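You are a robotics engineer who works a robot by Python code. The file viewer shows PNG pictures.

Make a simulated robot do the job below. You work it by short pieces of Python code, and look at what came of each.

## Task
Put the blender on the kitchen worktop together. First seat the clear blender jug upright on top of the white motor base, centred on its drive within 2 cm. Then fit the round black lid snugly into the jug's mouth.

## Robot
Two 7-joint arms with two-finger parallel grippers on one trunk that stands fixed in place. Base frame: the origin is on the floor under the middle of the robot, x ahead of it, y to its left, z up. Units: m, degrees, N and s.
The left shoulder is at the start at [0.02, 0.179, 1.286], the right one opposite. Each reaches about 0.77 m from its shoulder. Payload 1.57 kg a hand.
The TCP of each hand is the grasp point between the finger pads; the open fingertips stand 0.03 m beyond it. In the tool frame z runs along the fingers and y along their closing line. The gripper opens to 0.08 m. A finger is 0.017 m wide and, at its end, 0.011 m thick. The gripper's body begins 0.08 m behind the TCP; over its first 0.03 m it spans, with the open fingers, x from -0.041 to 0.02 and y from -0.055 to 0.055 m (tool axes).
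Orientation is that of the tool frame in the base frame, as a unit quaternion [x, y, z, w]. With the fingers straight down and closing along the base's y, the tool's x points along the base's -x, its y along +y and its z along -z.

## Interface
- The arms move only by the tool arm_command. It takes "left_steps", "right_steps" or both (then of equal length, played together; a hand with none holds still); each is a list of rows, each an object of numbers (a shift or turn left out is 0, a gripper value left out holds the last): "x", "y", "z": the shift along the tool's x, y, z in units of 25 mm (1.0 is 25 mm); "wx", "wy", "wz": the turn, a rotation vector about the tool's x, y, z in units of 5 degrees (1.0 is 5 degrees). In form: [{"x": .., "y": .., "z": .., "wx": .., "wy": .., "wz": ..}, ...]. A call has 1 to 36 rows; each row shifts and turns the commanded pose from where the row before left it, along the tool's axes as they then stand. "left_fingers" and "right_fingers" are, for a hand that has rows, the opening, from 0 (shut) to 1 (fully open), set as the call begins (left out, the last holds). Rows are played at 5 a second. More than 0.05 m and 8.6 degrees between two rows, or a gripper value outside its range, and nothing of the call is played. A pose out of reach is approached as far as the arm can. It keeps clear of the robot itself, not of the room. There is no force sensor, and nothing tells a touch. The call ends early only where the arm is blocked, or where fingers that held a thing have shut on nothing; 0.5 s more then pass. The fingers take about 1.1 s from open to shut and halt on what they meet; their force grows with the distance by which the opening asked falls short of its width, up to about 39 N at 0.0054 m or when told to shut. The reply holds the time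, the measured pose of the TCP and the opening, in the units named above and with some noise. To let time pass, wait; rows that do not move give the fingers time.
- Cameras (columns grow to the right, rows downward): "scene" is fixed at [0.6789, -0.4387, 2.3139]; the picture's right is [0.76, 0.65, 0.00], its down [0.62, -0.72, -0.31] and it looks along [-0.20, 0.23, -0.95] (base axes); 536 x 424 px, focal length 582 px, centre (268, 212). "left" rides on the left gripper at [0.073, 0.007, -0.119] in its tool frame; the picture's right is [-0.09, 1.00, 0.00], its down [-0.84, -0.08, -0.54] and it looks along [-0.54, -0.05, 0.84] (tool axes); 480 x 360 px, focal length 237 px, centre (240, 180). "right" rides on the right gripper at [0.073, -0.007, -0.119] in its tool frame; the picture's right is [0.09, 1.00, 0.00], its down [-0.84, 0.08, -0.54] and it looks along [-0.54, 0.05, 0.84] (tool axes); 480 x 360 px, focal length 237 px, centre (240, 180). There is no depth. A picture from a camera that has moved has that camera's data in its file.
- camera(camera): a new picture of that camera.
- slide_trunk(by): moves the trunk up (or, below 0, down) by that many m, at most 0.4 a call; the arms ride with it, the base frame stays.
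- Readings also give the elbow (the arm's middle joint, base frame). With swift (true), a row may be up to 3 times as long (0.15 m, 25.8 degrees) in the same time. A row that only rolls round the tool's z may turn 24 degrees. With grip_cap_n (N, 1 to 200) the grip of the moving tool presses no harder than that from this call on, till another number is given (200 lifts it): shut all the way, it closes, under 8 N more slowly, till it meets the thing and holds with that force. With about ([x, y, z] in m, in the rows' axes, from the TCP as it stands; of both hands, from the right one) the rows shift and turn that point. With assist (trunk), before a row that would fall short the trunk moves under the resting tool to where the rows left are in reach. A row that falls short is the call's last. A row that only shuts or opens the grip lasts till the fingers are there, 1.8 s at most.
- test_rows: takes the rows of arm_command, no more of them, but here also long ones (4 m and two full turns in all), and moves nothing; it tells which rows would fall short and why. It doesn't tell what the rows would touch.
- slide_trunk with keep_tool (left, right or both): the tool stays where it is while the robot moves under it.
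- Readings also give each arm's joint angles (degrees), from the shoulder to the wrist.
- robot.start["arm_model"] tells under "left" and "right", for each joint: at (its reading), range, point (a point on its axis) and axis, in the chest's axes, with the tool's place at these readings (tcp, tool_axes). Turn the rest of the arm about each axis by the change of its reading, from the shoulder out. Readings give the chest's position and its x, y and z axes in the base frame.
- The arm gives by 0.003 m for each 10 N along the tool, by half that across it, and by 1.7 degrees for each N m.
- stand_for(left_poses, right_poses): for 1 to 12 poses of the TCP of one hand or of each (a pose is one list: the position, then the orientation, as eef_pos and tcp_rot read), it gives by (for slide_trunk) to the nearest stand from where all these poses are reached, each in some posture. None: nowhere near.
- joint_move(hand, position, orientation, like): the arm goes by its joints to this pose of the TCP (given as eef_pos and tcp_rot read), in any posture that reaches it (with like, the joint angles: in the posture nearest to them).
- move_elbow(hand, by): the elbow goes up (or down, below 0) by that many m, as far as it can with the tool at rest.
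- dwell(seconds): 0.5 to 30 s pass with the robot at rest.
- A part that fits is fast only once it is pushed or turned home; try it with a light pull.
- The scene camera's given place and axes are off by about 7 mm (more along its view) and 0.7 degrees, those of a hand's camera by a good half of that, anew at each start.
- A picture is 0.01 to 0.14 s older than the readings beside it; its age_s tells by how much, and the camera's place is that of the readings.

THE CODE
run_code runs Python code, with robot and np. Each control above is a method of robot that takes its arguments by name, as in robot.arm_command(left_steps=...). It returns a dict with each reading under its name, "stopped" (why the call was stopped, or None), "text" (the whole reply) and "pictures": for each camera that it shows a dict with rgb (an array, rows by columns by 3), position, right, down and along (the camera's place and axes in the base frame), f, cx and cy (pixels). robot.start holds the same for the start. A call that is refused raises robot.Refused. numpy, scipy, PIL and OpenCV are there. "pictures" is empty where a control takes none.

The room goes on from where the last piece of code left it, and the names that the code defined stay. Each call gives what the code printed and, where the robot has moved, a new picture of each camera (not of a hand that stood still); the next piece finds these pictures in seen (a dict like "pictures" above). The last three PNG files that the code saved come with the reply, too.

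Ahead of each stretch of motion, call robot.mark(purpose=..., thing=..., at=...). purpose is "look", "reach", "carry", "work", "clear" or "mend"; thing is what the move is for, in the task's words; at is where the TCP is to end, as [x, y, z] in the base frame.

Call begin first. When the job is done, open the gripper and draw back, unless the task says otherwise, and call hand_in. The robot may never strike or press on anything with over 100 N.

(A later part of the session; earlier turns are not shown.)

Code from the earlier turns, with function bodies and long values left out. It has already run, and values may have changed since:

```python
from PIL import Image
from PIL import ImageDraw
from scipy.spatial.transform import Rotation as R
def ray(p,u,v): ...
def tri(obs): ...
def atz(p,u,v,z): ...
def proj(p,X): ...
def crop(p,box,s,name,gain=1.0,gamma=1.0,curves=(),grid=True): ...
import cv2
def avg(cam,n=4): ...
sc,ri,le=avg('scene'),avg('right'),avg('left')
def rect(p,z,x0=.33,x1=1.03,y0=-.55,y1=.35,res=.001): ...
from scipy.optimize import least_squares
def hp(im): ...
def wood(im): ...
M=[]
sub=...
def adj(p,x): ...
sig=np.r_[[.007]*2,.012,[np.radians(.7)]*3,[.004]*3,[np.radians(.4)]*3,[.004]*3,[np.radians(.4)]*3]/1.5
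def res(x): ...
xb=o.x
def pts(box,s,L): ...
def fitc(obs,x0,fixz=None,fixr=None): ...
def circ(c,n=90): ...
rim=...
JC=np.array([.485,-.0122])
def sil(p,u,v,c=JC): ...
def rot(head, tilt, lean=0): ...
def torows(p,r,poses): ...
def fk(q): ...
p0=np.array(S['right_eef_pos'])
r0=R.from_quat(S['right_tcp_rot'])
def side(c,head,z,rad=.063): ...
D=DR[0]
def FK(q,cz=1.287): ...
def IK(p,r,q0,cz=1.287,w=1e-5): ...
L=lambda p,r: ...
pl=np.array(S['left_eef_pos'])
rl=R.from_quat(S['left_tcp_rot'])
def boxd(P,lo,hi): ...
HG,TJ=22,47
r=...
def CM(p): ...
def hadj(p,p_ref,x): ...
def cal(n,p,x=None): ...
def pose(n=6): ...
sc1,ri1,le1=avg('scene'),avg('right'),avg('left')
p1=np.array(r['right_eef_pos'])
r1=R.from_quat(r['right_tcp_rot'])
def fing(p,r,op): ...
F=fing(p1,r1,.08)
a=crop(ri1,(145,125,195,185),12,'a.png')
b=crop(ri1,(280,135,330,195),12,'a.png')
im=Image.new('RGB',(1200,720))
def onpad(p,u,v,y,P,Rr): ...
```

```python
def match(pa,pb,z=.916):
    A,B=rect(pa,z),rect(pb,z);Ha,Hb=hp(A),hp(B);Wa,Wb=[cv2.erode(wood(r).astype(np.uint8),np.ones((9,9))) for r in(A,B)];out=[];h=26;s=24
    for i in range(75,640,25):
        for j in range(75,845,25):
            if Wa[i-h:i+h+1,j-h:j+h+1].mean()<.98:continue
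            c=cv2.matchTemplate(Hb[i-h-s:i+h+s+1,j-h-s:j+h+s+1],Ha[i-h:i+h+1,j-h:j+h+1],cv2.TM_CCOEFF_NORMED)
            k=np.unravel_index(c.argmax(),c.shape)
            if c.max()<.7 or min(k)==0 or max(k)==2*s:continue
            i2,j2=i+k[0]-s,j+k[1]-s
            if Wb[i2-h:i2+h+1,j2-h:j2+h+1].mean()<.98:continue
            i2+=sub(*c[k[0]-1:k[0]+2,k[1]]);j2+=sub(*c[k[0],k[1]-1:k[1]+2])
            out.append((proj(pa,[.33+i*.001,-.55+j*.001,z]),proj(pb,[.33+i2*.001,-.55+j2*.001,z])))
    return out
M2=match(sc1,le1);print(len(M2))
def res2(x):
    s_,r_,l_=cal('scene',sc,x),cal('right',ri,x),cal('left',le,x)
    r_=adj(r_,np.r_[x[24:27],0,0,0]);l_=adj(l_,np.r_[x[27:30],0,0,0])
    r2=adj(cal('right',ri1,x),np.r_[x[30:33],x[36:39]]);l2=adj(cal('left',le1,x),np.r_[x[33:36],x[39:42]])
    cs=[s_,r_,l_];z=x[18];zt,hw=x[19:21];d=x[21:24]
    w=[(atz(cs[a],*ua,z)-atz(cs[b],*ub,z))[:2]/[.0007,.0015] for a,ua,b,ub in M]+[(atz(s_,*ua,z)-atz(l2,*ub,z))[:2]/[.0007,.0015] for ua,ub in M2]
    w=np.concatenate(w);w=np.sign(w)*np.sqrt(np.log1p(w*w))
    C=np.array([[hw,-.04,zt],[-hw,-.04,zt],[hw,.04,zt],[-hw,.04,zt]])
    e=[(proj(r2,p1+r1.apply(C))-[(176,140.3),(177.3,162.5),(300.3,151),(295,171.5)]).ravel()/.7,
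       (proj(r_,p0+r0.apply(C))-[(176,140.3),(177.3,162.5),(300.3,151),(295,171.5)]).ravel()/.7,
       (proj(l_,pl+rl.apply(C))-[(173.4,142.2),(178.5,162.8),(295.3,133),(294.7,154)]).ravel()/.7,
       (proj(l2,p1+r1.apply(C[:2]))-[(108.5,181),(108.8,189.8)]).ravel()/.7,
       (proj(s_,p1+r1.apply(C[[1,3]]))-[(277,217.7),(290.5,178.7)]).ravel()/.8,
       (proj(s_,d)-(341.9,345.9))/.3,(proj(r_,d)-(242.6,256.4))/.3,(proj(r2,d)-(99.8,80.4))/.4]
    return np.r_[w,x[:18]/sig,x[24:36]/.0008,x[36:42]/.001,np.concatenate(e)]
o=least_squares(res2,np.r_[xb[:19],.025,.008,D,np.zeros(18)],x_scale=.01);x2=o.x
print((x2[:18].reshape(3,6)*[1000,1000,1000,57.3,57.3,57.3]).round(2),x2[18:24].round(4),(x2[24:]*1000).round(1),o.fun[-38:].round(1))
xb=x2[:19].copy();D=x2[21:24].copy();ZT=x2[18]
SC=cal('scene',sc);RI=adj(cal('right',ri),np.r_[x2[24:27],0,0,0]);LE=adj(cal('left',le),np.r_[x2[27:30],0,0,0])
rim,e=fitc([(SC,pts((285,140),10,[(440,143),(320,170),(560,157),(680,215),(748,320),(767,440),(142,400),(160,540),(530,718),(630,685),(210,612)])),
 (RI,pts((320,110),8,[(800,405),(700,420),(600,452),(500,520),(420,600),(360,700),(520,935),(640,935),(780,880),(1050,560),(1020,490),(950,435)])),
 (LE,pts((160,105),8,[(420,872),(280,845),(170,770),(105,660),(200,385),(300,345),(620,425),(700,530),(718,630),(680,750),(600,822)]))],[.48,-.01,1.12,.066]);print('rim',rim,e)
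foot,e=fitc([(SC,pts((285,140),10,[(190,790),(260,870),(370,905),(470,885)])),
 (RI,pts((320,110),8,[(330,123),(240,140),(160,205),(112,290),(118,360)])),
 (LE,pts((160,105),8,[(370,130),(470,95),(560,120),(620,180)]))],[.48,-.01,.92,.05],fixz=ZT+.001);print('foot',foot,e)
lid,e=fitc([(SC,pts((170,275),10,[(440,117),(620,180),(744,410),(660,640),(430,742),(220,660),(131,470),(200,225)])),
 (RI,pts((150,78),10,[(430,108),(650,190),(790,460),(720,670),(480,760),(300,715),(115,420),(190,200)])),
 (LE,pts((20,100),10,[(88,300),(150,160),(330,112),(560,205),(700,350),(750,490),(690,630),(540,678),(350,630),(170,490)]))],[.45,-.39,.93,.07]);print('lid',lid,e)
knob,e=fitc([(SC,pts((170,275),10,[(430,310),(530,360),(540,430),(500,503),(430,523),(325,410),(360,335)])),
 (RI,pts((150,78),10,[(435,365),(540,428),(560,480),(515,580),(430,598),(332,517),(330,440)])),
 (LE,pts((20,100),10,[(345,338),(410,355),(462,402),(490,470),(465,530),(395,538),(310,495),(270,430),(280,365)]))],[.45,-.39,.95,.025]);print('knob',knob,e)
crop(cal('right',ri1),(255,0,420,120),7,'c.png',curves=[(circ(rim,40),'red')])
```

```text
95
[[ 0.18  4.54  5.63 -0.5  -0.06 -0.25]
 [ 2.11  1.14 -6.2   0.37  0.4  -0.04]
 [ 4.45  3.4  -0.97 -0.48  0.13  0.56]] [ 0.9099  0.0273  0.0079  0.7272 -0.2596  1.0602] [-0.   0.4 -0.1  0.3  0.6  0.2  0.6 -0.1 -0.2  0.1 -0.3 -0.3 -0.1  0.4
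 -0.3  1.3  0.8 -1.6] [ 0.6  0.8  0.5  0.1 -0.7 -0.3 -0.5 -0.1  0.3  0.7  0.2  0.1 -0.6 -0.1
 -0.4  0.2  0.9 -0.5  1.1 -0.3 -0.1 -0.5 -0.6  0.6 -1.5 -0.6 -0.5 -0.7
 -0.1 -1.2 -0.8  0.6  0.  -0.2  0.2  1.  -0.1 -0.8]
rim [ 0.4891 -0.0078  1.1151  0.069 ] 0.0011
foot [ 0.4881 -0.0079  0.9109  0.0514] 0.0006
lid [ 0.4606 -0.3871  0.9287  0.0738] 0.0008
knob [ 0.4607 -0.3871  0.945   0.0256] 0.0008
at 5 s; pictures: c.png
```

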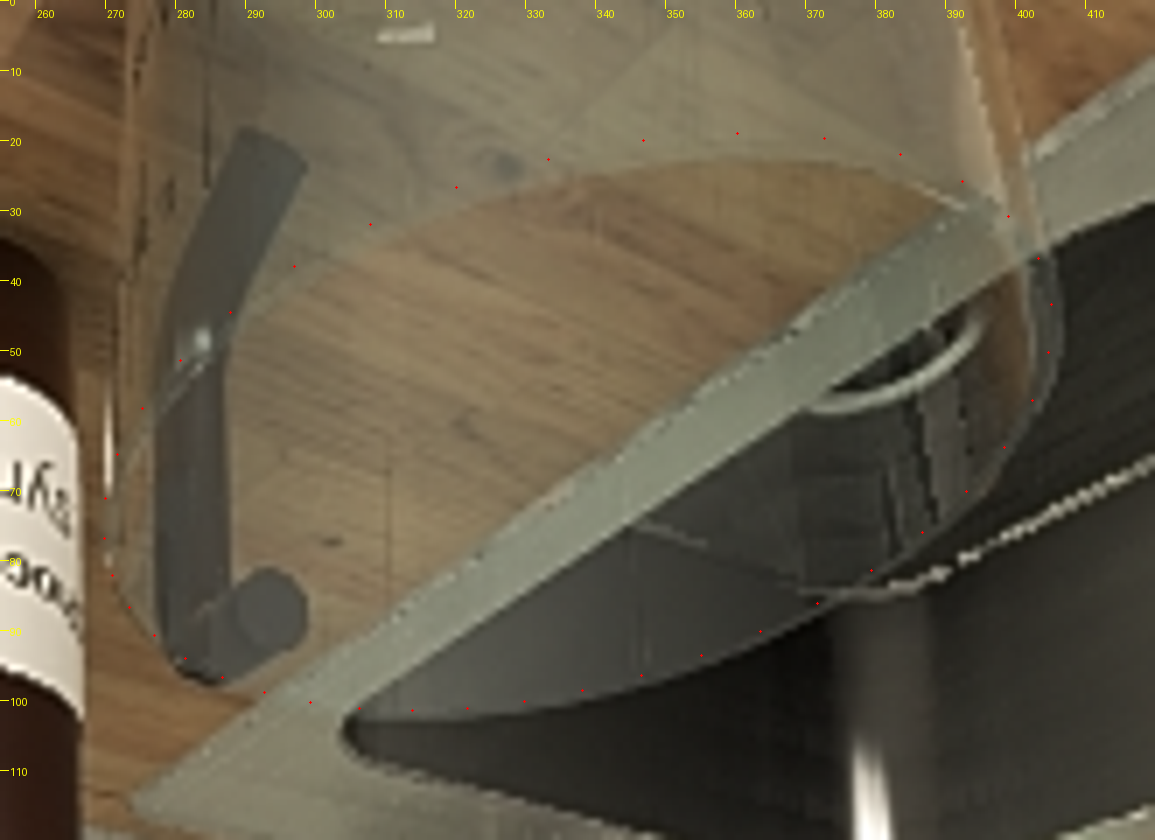

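```python
from scipy.special import comb
from scipy.spatial.transform import Slerp
JC=np.array([.4887,-.0078]);ZR=1.116
cmd=[np.array([.435,-.15,1.26]),rot(HG,TJ,3)]
def plan(ctrl,rend,n,rs=(0,1)):
    C=np.array([cmd[0]]+list(ctrl));k=len(C)-1;u=np.linspace(0,1,400)
    B=sum(comb(k,i)*(u**i*(1-u)**(k-i))[:,None]*C[i] for i in range(k+1))
    a=np.r_[0,np.cumsum(np.linalg.norm(np.diff(B,axis=0),axis=1))]+u*1e-9;a/=a[-1]
    t=np.arange(1,n+1)/n;s=3*t**2-2*t**3
    sl=Slerp([0,1],R.concatenate([cmd[1],rend]))
    return [(np.array([np.interp(v,a,B[:,j]) for j in range(3)]),sl(float(np.clip((v-rs[0])/(rs[1]-rs[0]),0,1)))) for v in s]
def play(poses,**kw):
    global last
    last=robot.arm_command(right_steps=torows(cmd[0],cmd[1],poses),**kw);cmd[0],cmd[1]=poses[-1]
    P,Q=np.array(last['right_eef_pos']),R.from_quat(last['right_tcp_rot'])
    print('stopped',last['stopped'],'pos',P,'err mm',((P-cmd[0])*1000).round(1),'rot err',np.degrees((Q*cmd[1].inv()).as_rotvec()).round(2),'open',last['right_opening'],'q',last['right_joint angles'],'elbow',last['right_elbow'],'chest',last['chest position'])
    return last
hv=lambda h:np.array([np.cos(np.radians(h)),np.sin(np.radians(h)),0]);UP=np.array([0,0,1.])
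G=side(JC,HG,ZR-.017,.064)+.0035*hv(HG)
ps=plan([G-.02*hv(HG)+.14*UP,G-.01*hv(HG)+.08*UP,G],rot(HG,TJ,3),11)
print(np.array([p for p,_ in ps]).round(3));t=robot.test_rows(right_steps=torows(*cmd,ps))['text'];print(t)
if 'every row' in t:
    robot.mark(purpose='reach',thing='clear blender jug',at=G.tolist())
    play(ps,right_fingers=.55)
```

```text
[[ 0.438 -0.146  1.259]
 [ 0.447 -0.136  1.255]
 [ 0.459 -0.121  1.248]
 [ 0.474 -0.103  1.236]
 [ 0.488 -0.088  1.216]
 [ 0.499 -0.077  1.191]
 [ 0.506 -0.071  1.164]
 [ 0.511 -0.068  1.139]
 [ 0.514 -0.067  1.118]
 [ 0.515 -0.066  1.104]
 [ 0.516 -0.066  1.099]]
every row is in reach
stopped None pos [ 0.5166 -0.0665  1.099 ] err mm [ 0.7 -0.7 -0. ] rot err [ 0.14 -0.1  -0.17] open 0.044 q [37.8, 33.9, -51.0, 103.7, 28.3, -59.1, 34.2] elbow [0.1909, -0.3234, 1.2077] chest [0.0003, 0.0011, 1.3958]
at 8 s; pictures: scene, right
```

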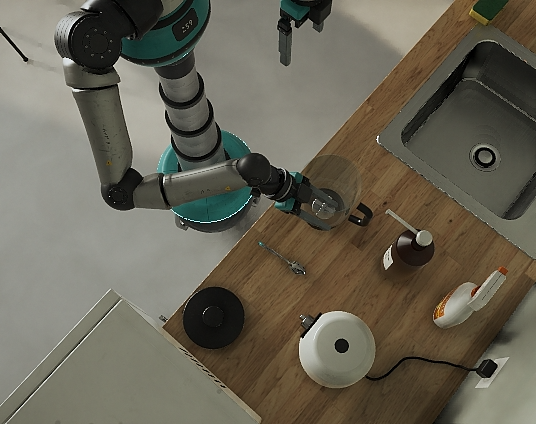

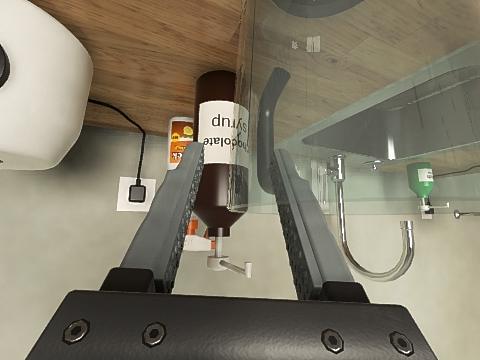

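```python
sc2,ri2,le2=[cal(n,avg(n)) for n in('scene','right','left')]
c1=circ([*JC,ZR,.070],60);c2=circ([*JC,ZR,.066],60)
crop(ri2,(180,120,480,300),4,'a.png',curves=[(c1,'red'),(c2,'cyan'),(cmd[0],'yellow')])
crop(sc2,(270,140,385,245),9,'b.png',curves=[(c1,'red'),(cmd[0],'yellow')],gamma=.7)
crop(le2,(150,90,270,200),8,'c.png',curves=[(c1,'red'),(cmd[0],'yellow')])
print(ri2['position'])
```

```text
[ 0.39636068 -0.12156912  1.12339269]
at 8 s; pictures: a.png, b.png, c.png
```

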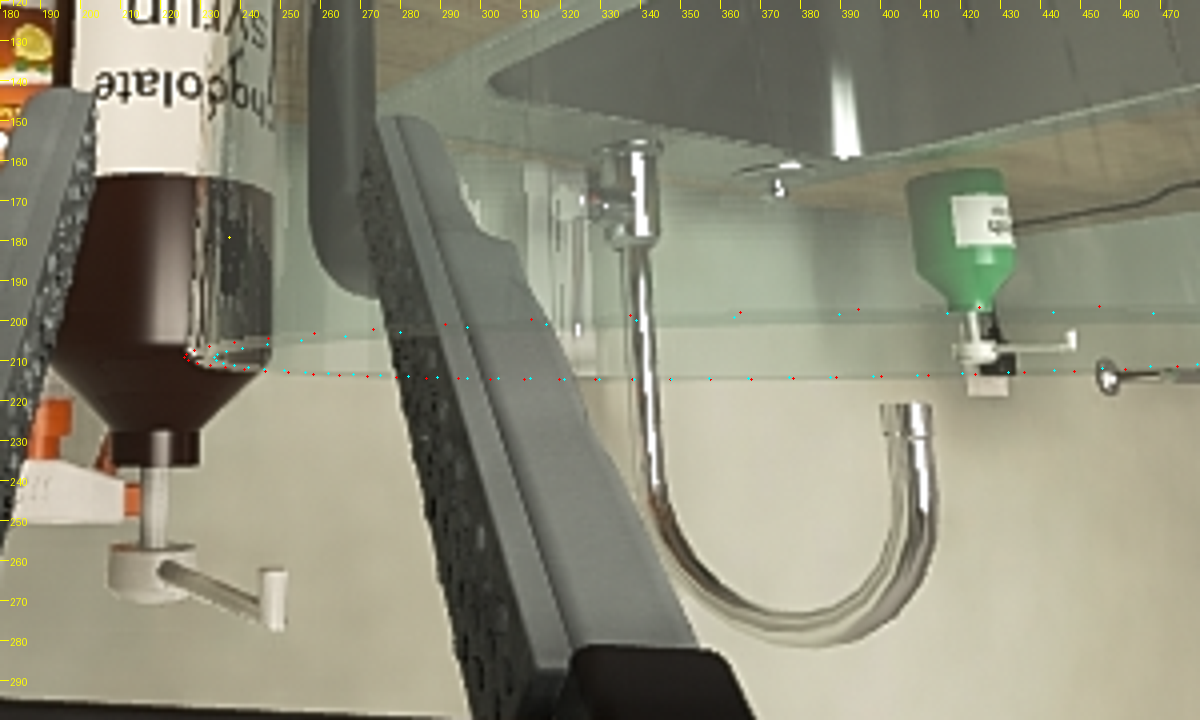

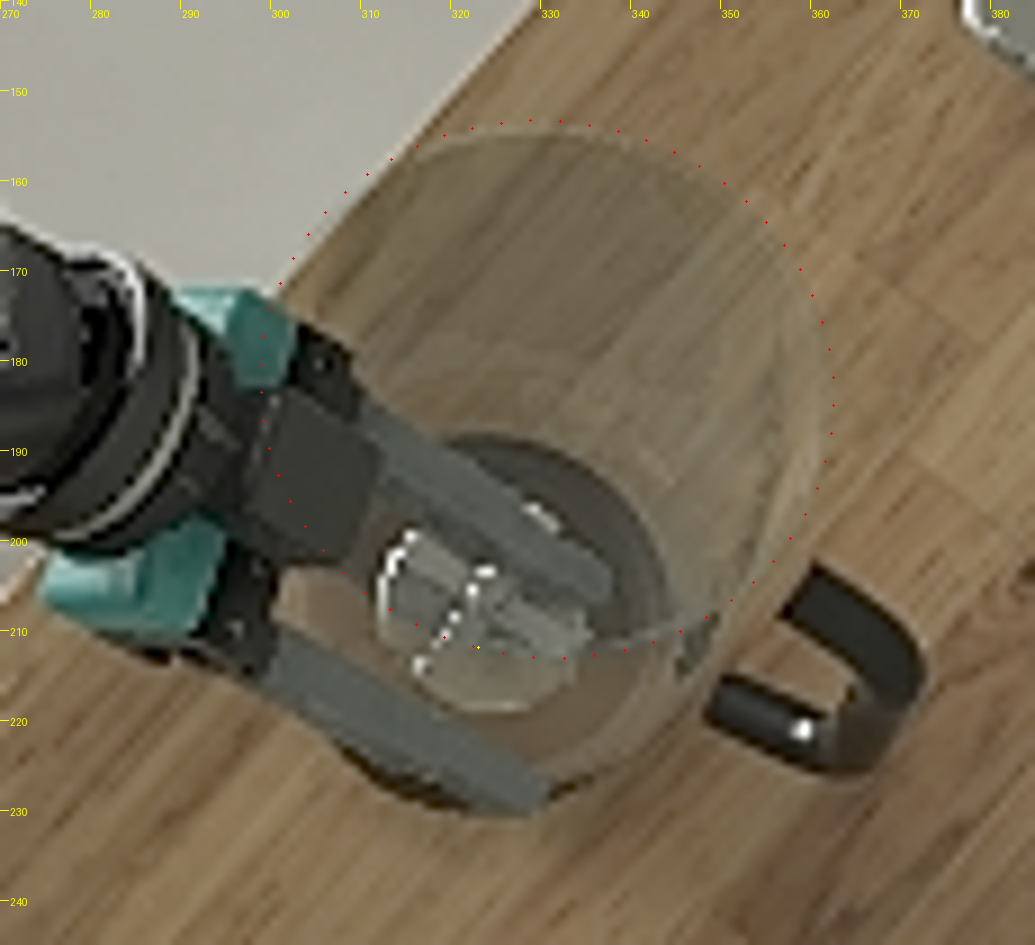

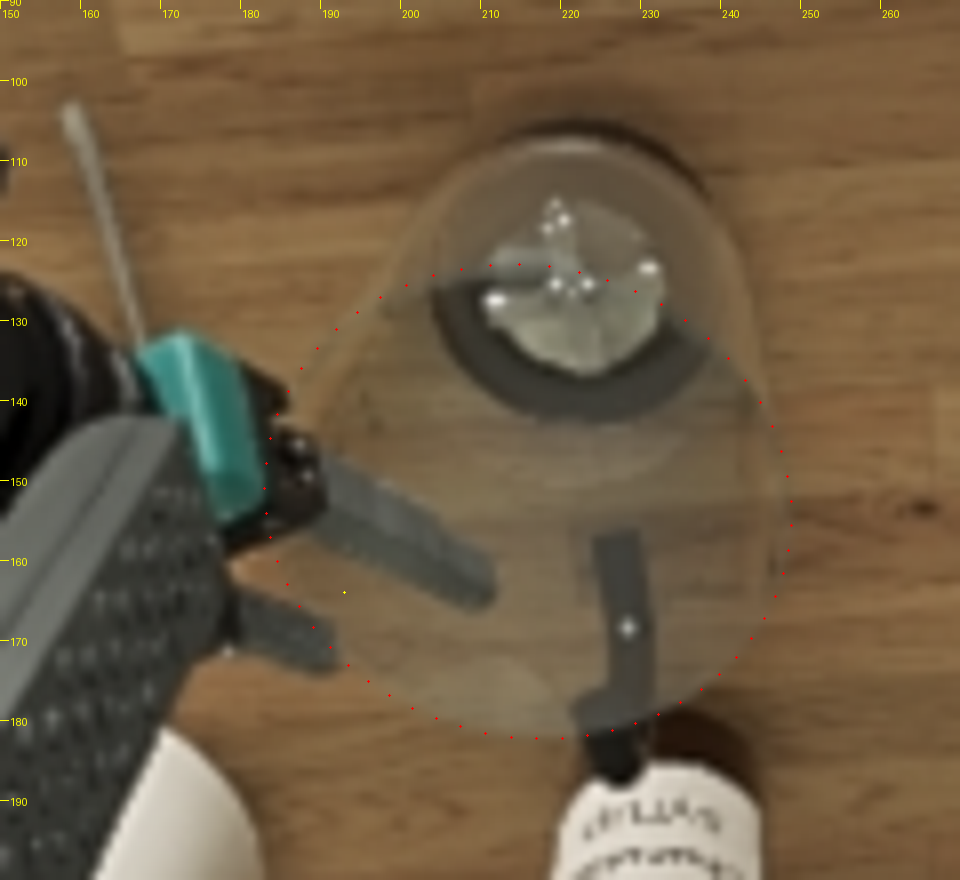

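```python
play([tuple(cmd)],right_fingers=0)
sc3,ri3,le3=[cal(n,avg(n,2)) for n in('scene','right','left')]
cf=circ([*JC,ZT+.001,.0514],50)
crop(sc3,(270,140,385,245),9,'b.png',curves=[(c1,'red'),(cf,'cyan')],gamma=.7)
crop(le3,(150,90,270,200),8,'c.png',curves=[(c1,'red'),(cf,'cyan')])
```

```text
stopped None pos [ 0.5151 -0.0663  1.0991] err mm [-0.8 -0.5  0.1] rot err [ 0.24 -0.08 -0.13] open 0.0101 q [37.8, 34.0, -51.0, 103.8, 28.5, -59.0, 34.1] elbow [0.1875, -0.3244, 1.2076] chest [0.0001, 0.0012, 1.3958]
at 9 s; pictures: scene, right, b.png, c.png
```

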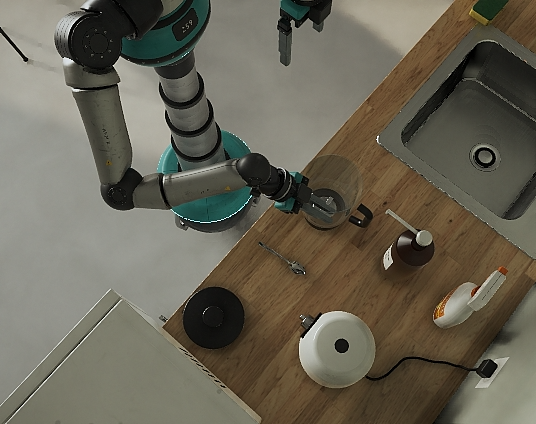

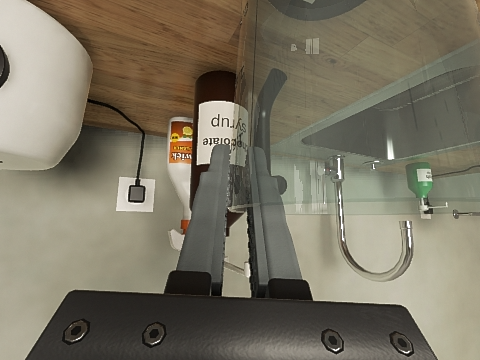

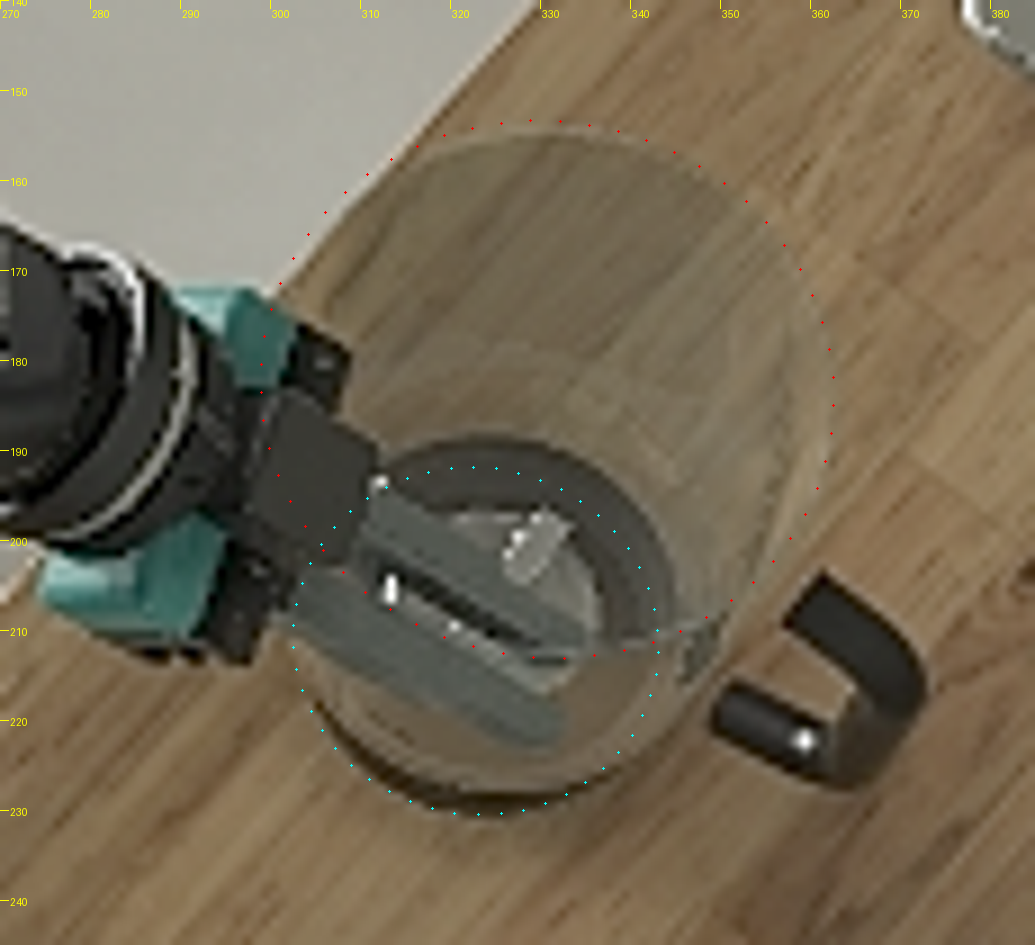

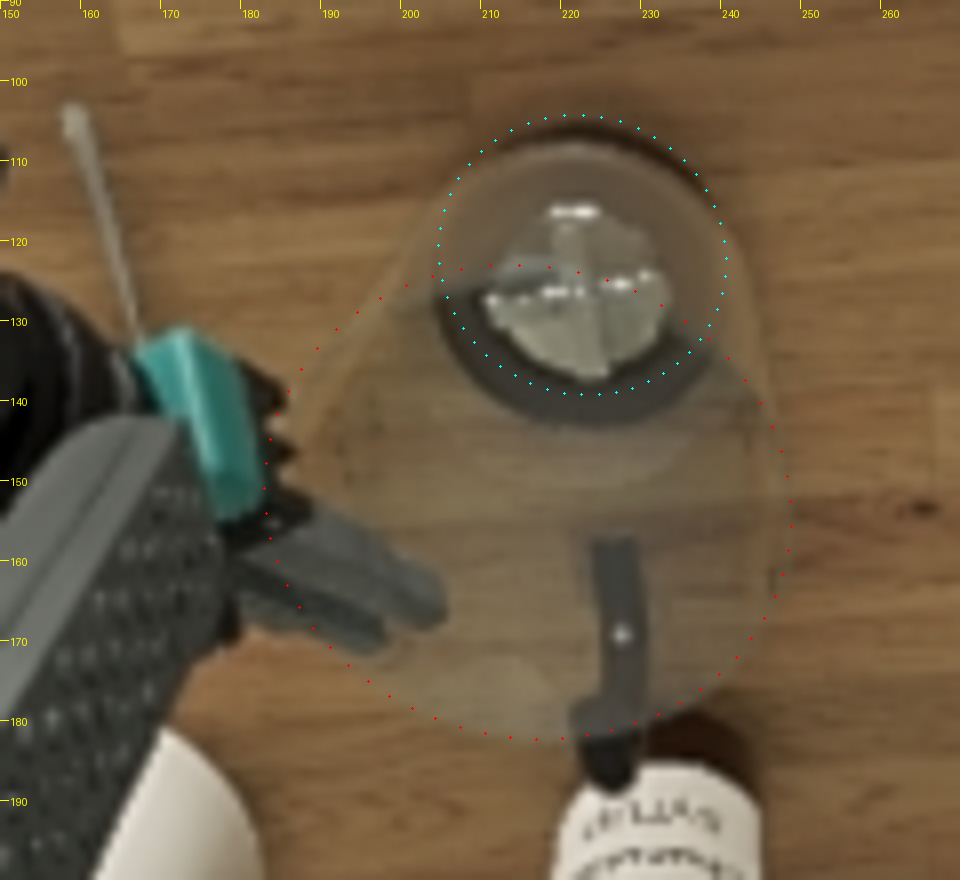

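```python
HP=-27
GD=side(D,HP,ZR-.017+D[2]-ZT,.064)+.002*hv(HP)
robot.mark(purpose='carry',thing='clear blender jug',at=GD.tolist())
play(plan([G+.02*UP,G+[0,-.006,.035]],rot(HG-2,TJ,3),5,rs=(.3,1)))
sc4,ri4,le4=[cal(n,avg(n,3)) for n in('scene','right','left')]
RG0=rot(HG,TJ,3)
def rid(P):return cmd[0]+(cmd[1]*RG0.inv()).apply(P+[.0015,.0005,0]-G)
crop(sc4,(270,140,385,245),9,'b.png',curves=[(rid(c1),'red'),(rid(cf),'cyan')],gamma=.7)
crop(le4,(150,90,270,200),8,'c.png',curves=[(rid(c1),'red'),(rid(cf),'cyan')])
```

```text
stopped None pos [ 0.5166 -0.072   1.1347] err mm [ 0.7 -0.2  0.7] rot err [ 0.21 -0.27 -0.06] open 0.0154 q [40.4, 34.7, -49.0, 107.8, 29.7, -65.4, 36.3] elbow [0.1982, -0.3293, 1.2161] chest [0.0004, 0.0008, 1.3958]
at 10 s; pictures: scene, right, b.png, c.png
```

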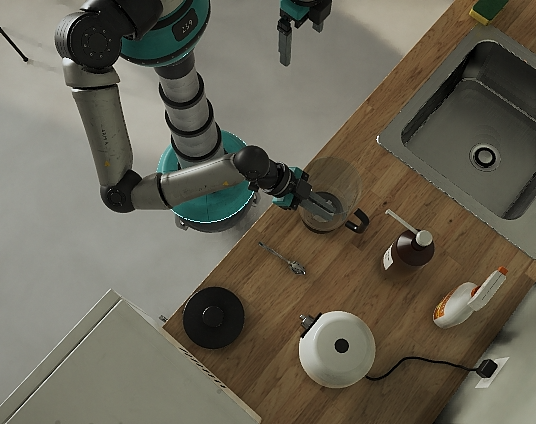

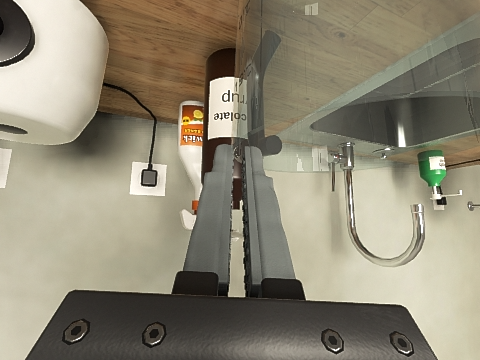

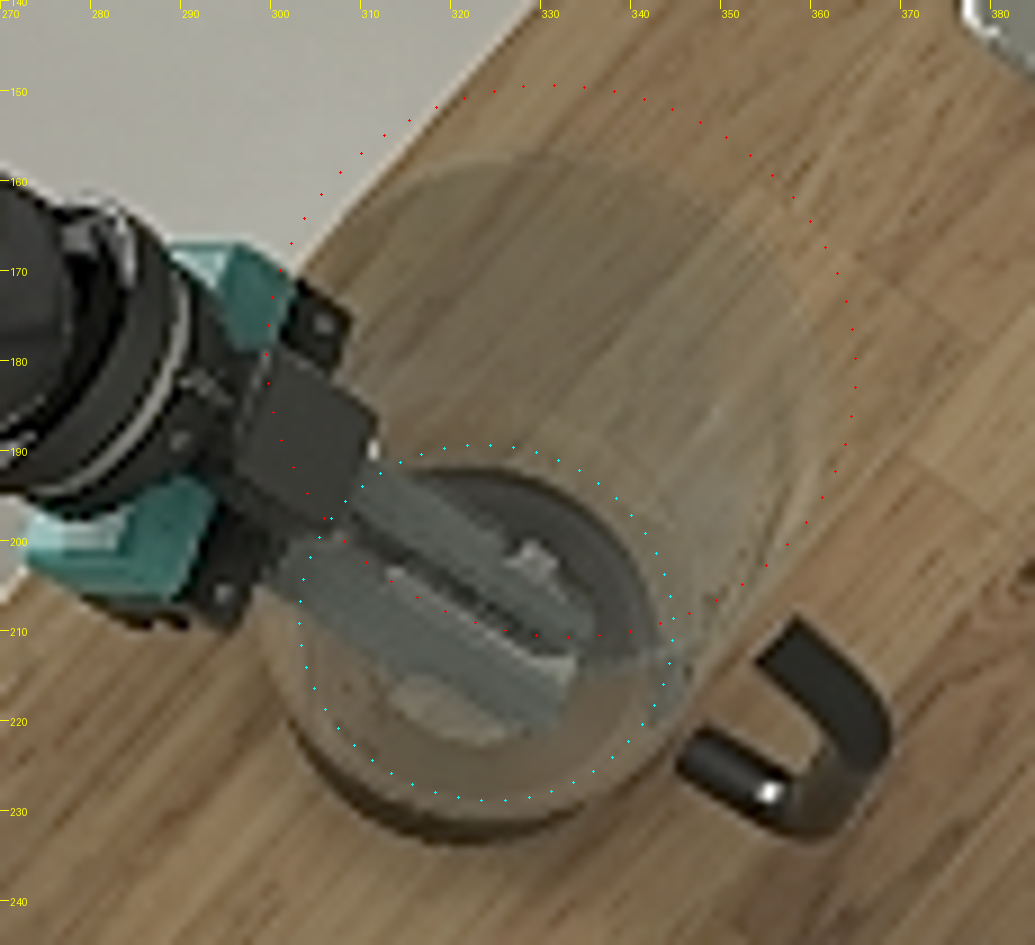

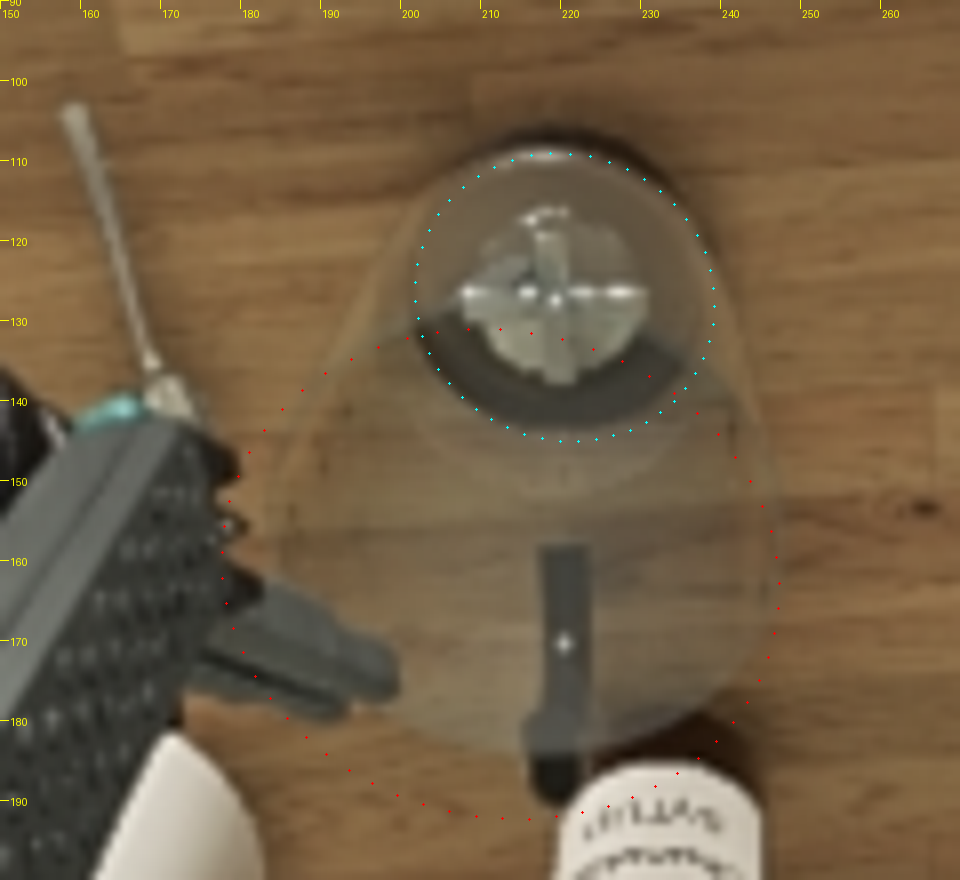

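```python
print(last['text']);print(list(last['pictures']))
lp={k:cal(k,v) for k,v in last['pictures'].items()}
crop(lp['scene'],(270,140,385,245),9,'a.png',curves=[(rid(c1),'red'),(rid(cf),'cyan')],gamma=.7)
crop(lp['right'],(0,0,480,360),3,'b.png',curves=[(rid(c1),'red'),(rid(cf),'cyan')],grid=False)
crop(cal('right',avg('right')),(0,0,480,360),3,'c.png',curves=[(c1,'red')],grid=False)
```

```text
clock: 10.1
left_eef_pos: [0.3344, 0.0547, 1.4523]
left_tcp_rot: [0.0, 1.0, 0.0, 0.0]
left_opening: 0.0802
left_joint angles: [118.5, 25.5, -73.8, 91.9, 119.5, -115.3, 77.0]
left_elbow: [0.2569, 0.2826, 1.5322]
right_eef_pos: [0.5166, -0.072, 1.1347]
right_tcp_rot: [-0.148, 0.904, 0.094, 0.391]
right_opening: 0.0154
right_joint angles: [40.4, 34.7, -49.0, 107.8, 29.7, -65.4, 36.3]
right_elbow: [0.1982, -0.3293, 1.2161]
right joints allow a turn about the tool's z of: [160.0, -290.0]
trunk travel left (down, up): [-0.45, 0.12]
chest position: [0.0004, 0.0008, 1.3958]
chest axes: [[1.0, 0.0, -0.0001], [0.0, 1.0, 0.0001], [0.0001, -0.0001, 1.0]]
[]
Traceback (most recent call last):
  File "code18", line 4, in <module>
    crop(lp['scene'],(270,140,385,245),9,'a.png',curves=[(rid(c1),'red'),(rid(cf),'cyan')],gamma=.7)
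         ~~^^^^^^^^^
KeyError: 'scene'
at 10 s; pictures: none, as the robot has not moved
```

```python
sc5,ri5,le5=[cal(n,avg(n,3)) for n in('scene','right','left')]
ims=[crop(p,(170,100,330,310),3,'a.png',grid=False) for p in(ri3,ri4,ri5)]
im=Image.new('RGB',(1440,630));[im.paste(a,(480*i,0)) for i,a in enumerate(ims)];im.save('a.png')
crop(ri5,(0,0,480,360),3,'b.png',curves=[(c1,'red')],grid=False)
crop(sc5,(270,140,385,245),9,'c.png',curves=[(c1,'red'),(cf,'cyan')],gamma=.7)
```

```text
at 10 s; pictures: a.png, b.png, c.png
```

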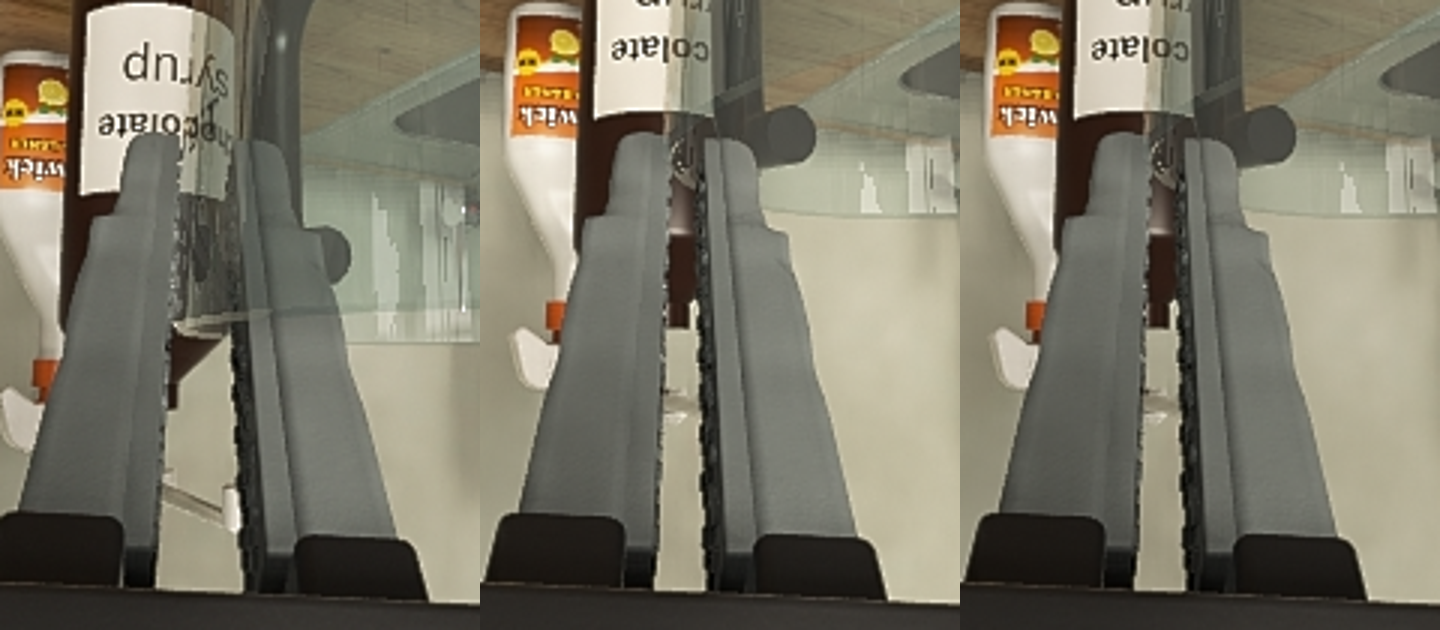

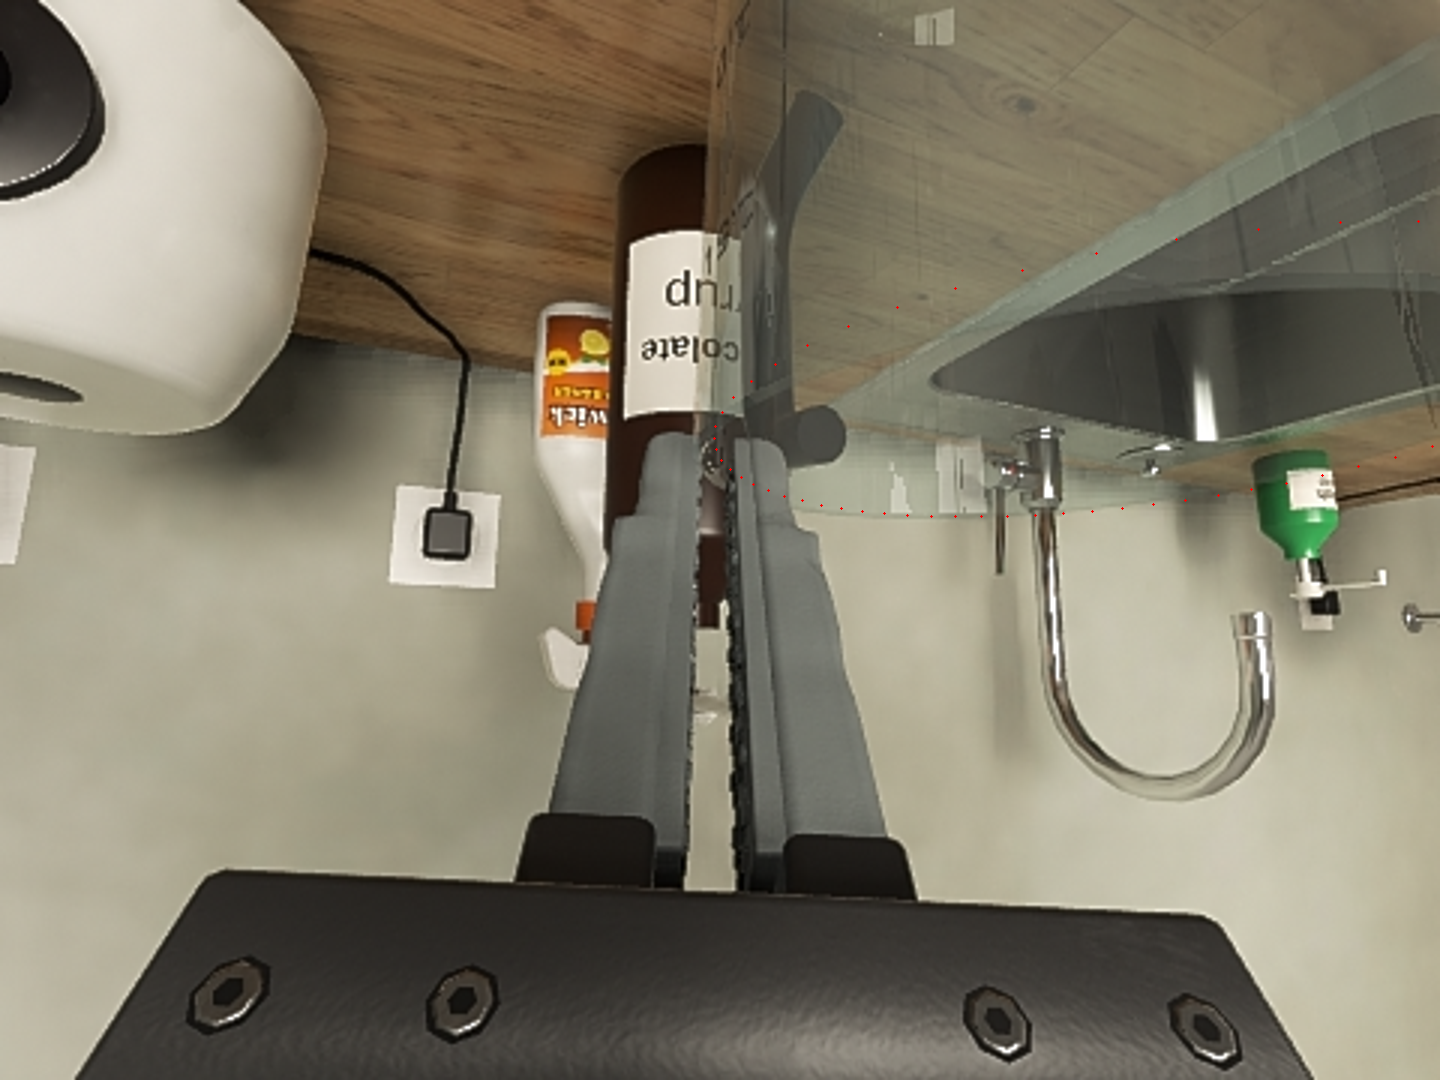

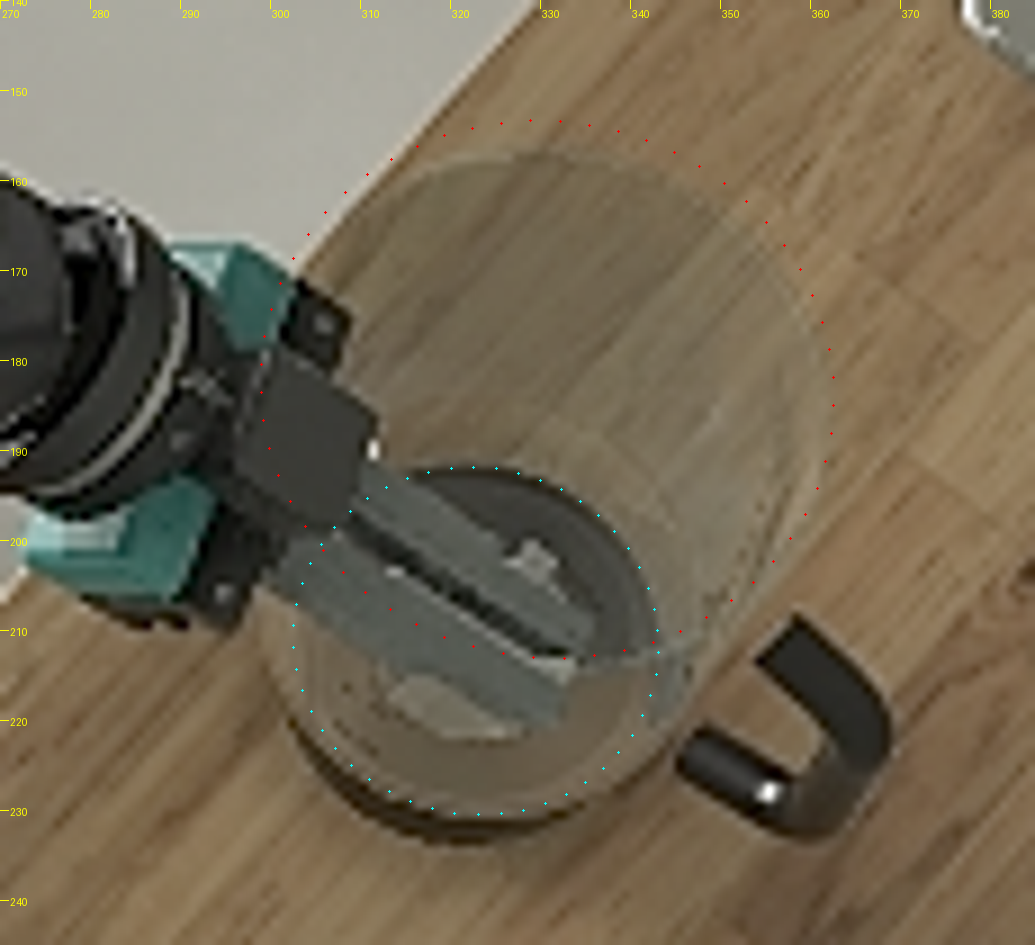

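```python
r=robot.dwell(seconds=.5);print(r['clock'],r['right_opening'],r['right_eef_pos'],r['right_tcp_rot'],cmd[0],cmd[1].as_quat())
sc5,ri5,le5=[cal(n,avg(n,3)) for n in('scene','right','left')]
crop(ri5,(200,110,300,200),10,'a.png',gamma=.7)
crop(le5,(150,90,270,200),8,'c.png')
```

```text
10.8 0.0028 [0.5153, -0.0729, 1.1358] [-0.15, 0.904, 0.092, 0.39] [ 0.51591997 -0.07182864  1.134     ] [-0.14891178  0.90463094  0.09285945  0.38838804]
at 11 s; pictures: scene, a.png, c.png
```

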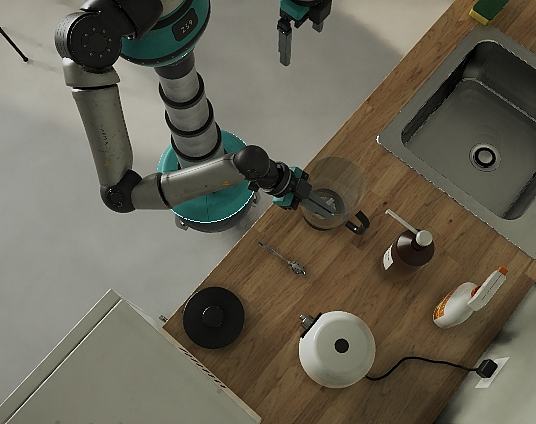

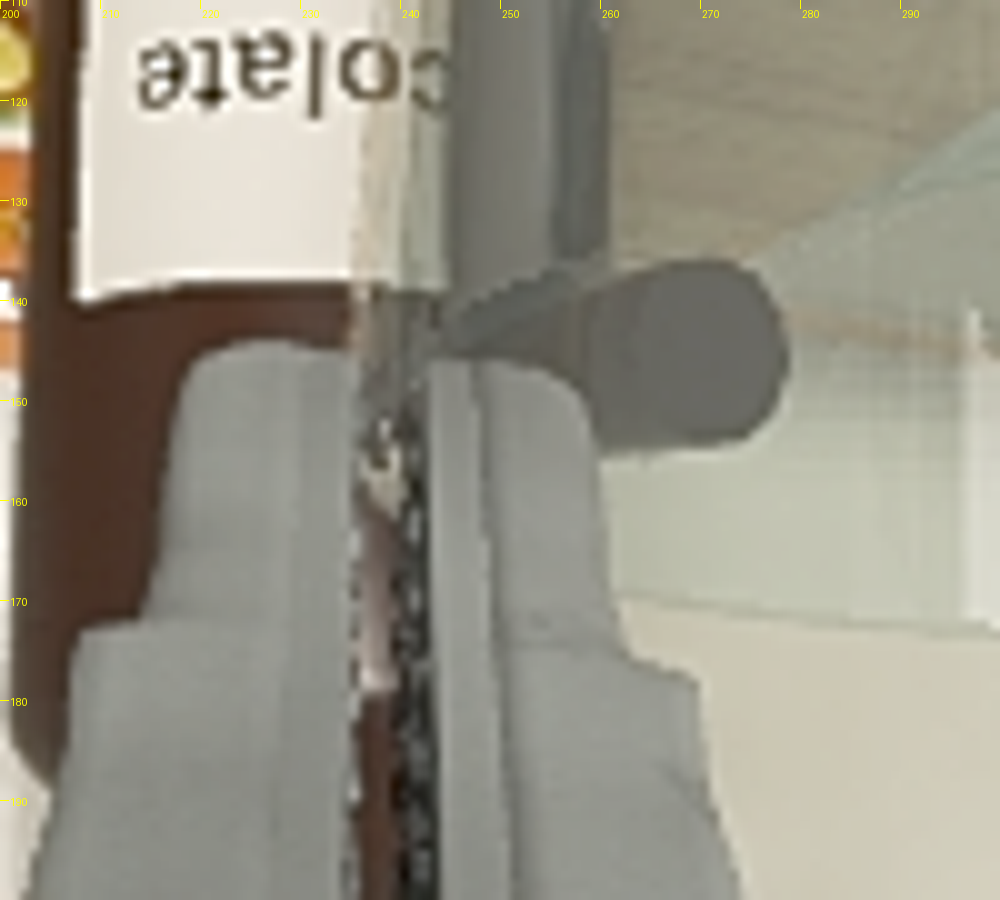

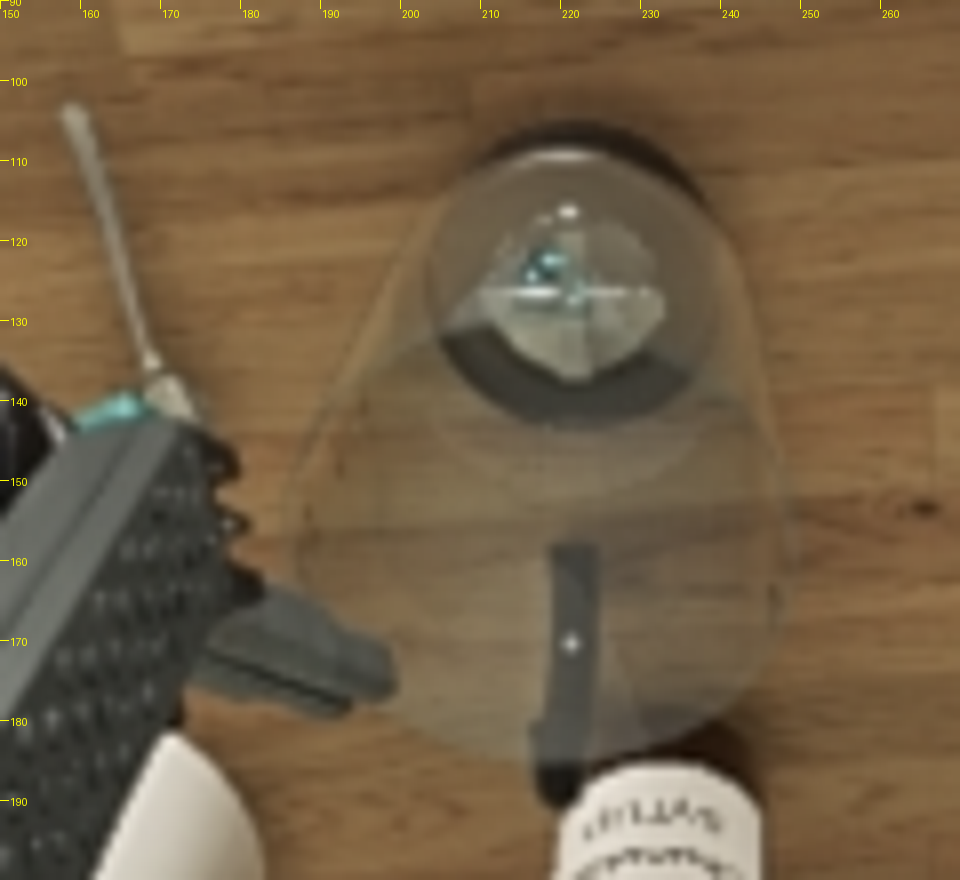

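```python
RI1=adj(cal('right',ri1),np.r_[x2[30:33],x2[36:39]])
ht=tri([(SC,358.5,205.5),(RI,320+505/8,110+895/8),(LE,160+497/8,105+825/8),(RI1,293.3,86.9)]);print('top end',ht)
hb=tri([(SC,349.3,217.5),(RI,320+330/8,110+622/8),(LE,160+517/8,105+583/8),(RI1,293.9,21.4),(ri2,282,72)]);print('low end',hb)
az0=np.degrees(np.arctan2(*(ht[0][:2]-JC)[::-1]));print(az0,np.degrees(np.arctan2(*(hb[0][:2]-JC)[::-1])))
def plane(p,c,az,z0=.90,z1=1.14,r0=-.02,r1=.15,res=.0003):
    rr,zz=np.meshgrid(np.arange(r0,r1,res),np.arange(z1,z0,-res));X=np.r_[c[:2],0]+rr[...,None]*hv(az)+zz[...,None]*UP
    uv=proj(p,X).astype(np.float32)-.5;im=Image.fromarray(cv2.remap(p['rgb'],uv[...,0],uv[...,1],cv2.INTER_CUBIC));d=ImageDraw.Draw(im)
    for a in np.arange(0,r1,.02):
        d.text(((a-r0)/res,0),'%.2f'%a,fill='yellow')
        for b in np.arange(np.ceil(z0/.02)*.02,z1,.02):
            x,y=(a-r0)/res,(z1-b)/res;d.ellipse([x-1,y-1,x+1,y+1],fill='red');d.text((0,y-5),'%.2f'%b,fill='yellow')
    return im
def cat(ims,name):
    im=Image.new('RGB',(sum(a.width for a in ims),max(a.height for a in ims)));x=0
    for a in ims:im.paste(a,(x,0));x+=a.width
    im.save(name)
cat([plane(p,JC,az0) for p in(SC,RI1,RI)],'a.png')
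crop(sc5,(270,140,385,245),9,'b.png',gamma=.7)
crop(ri5,(220,60,480,200),5,'c.png')
```

```text
top end (array([ 0.5662, -0.    ,  1.0901]), [0.0014, 0.0015, 0.0015, 0.0])
low end (array([ 5.585e-01, -8.000e-04,  9.859e-01]), [0.0019, 0.0, 0.0019, 0.0009, 0.001])
5.747189823576066 5.726847258911289
at 11 s; pictures: a.png, b.png, c.png
```

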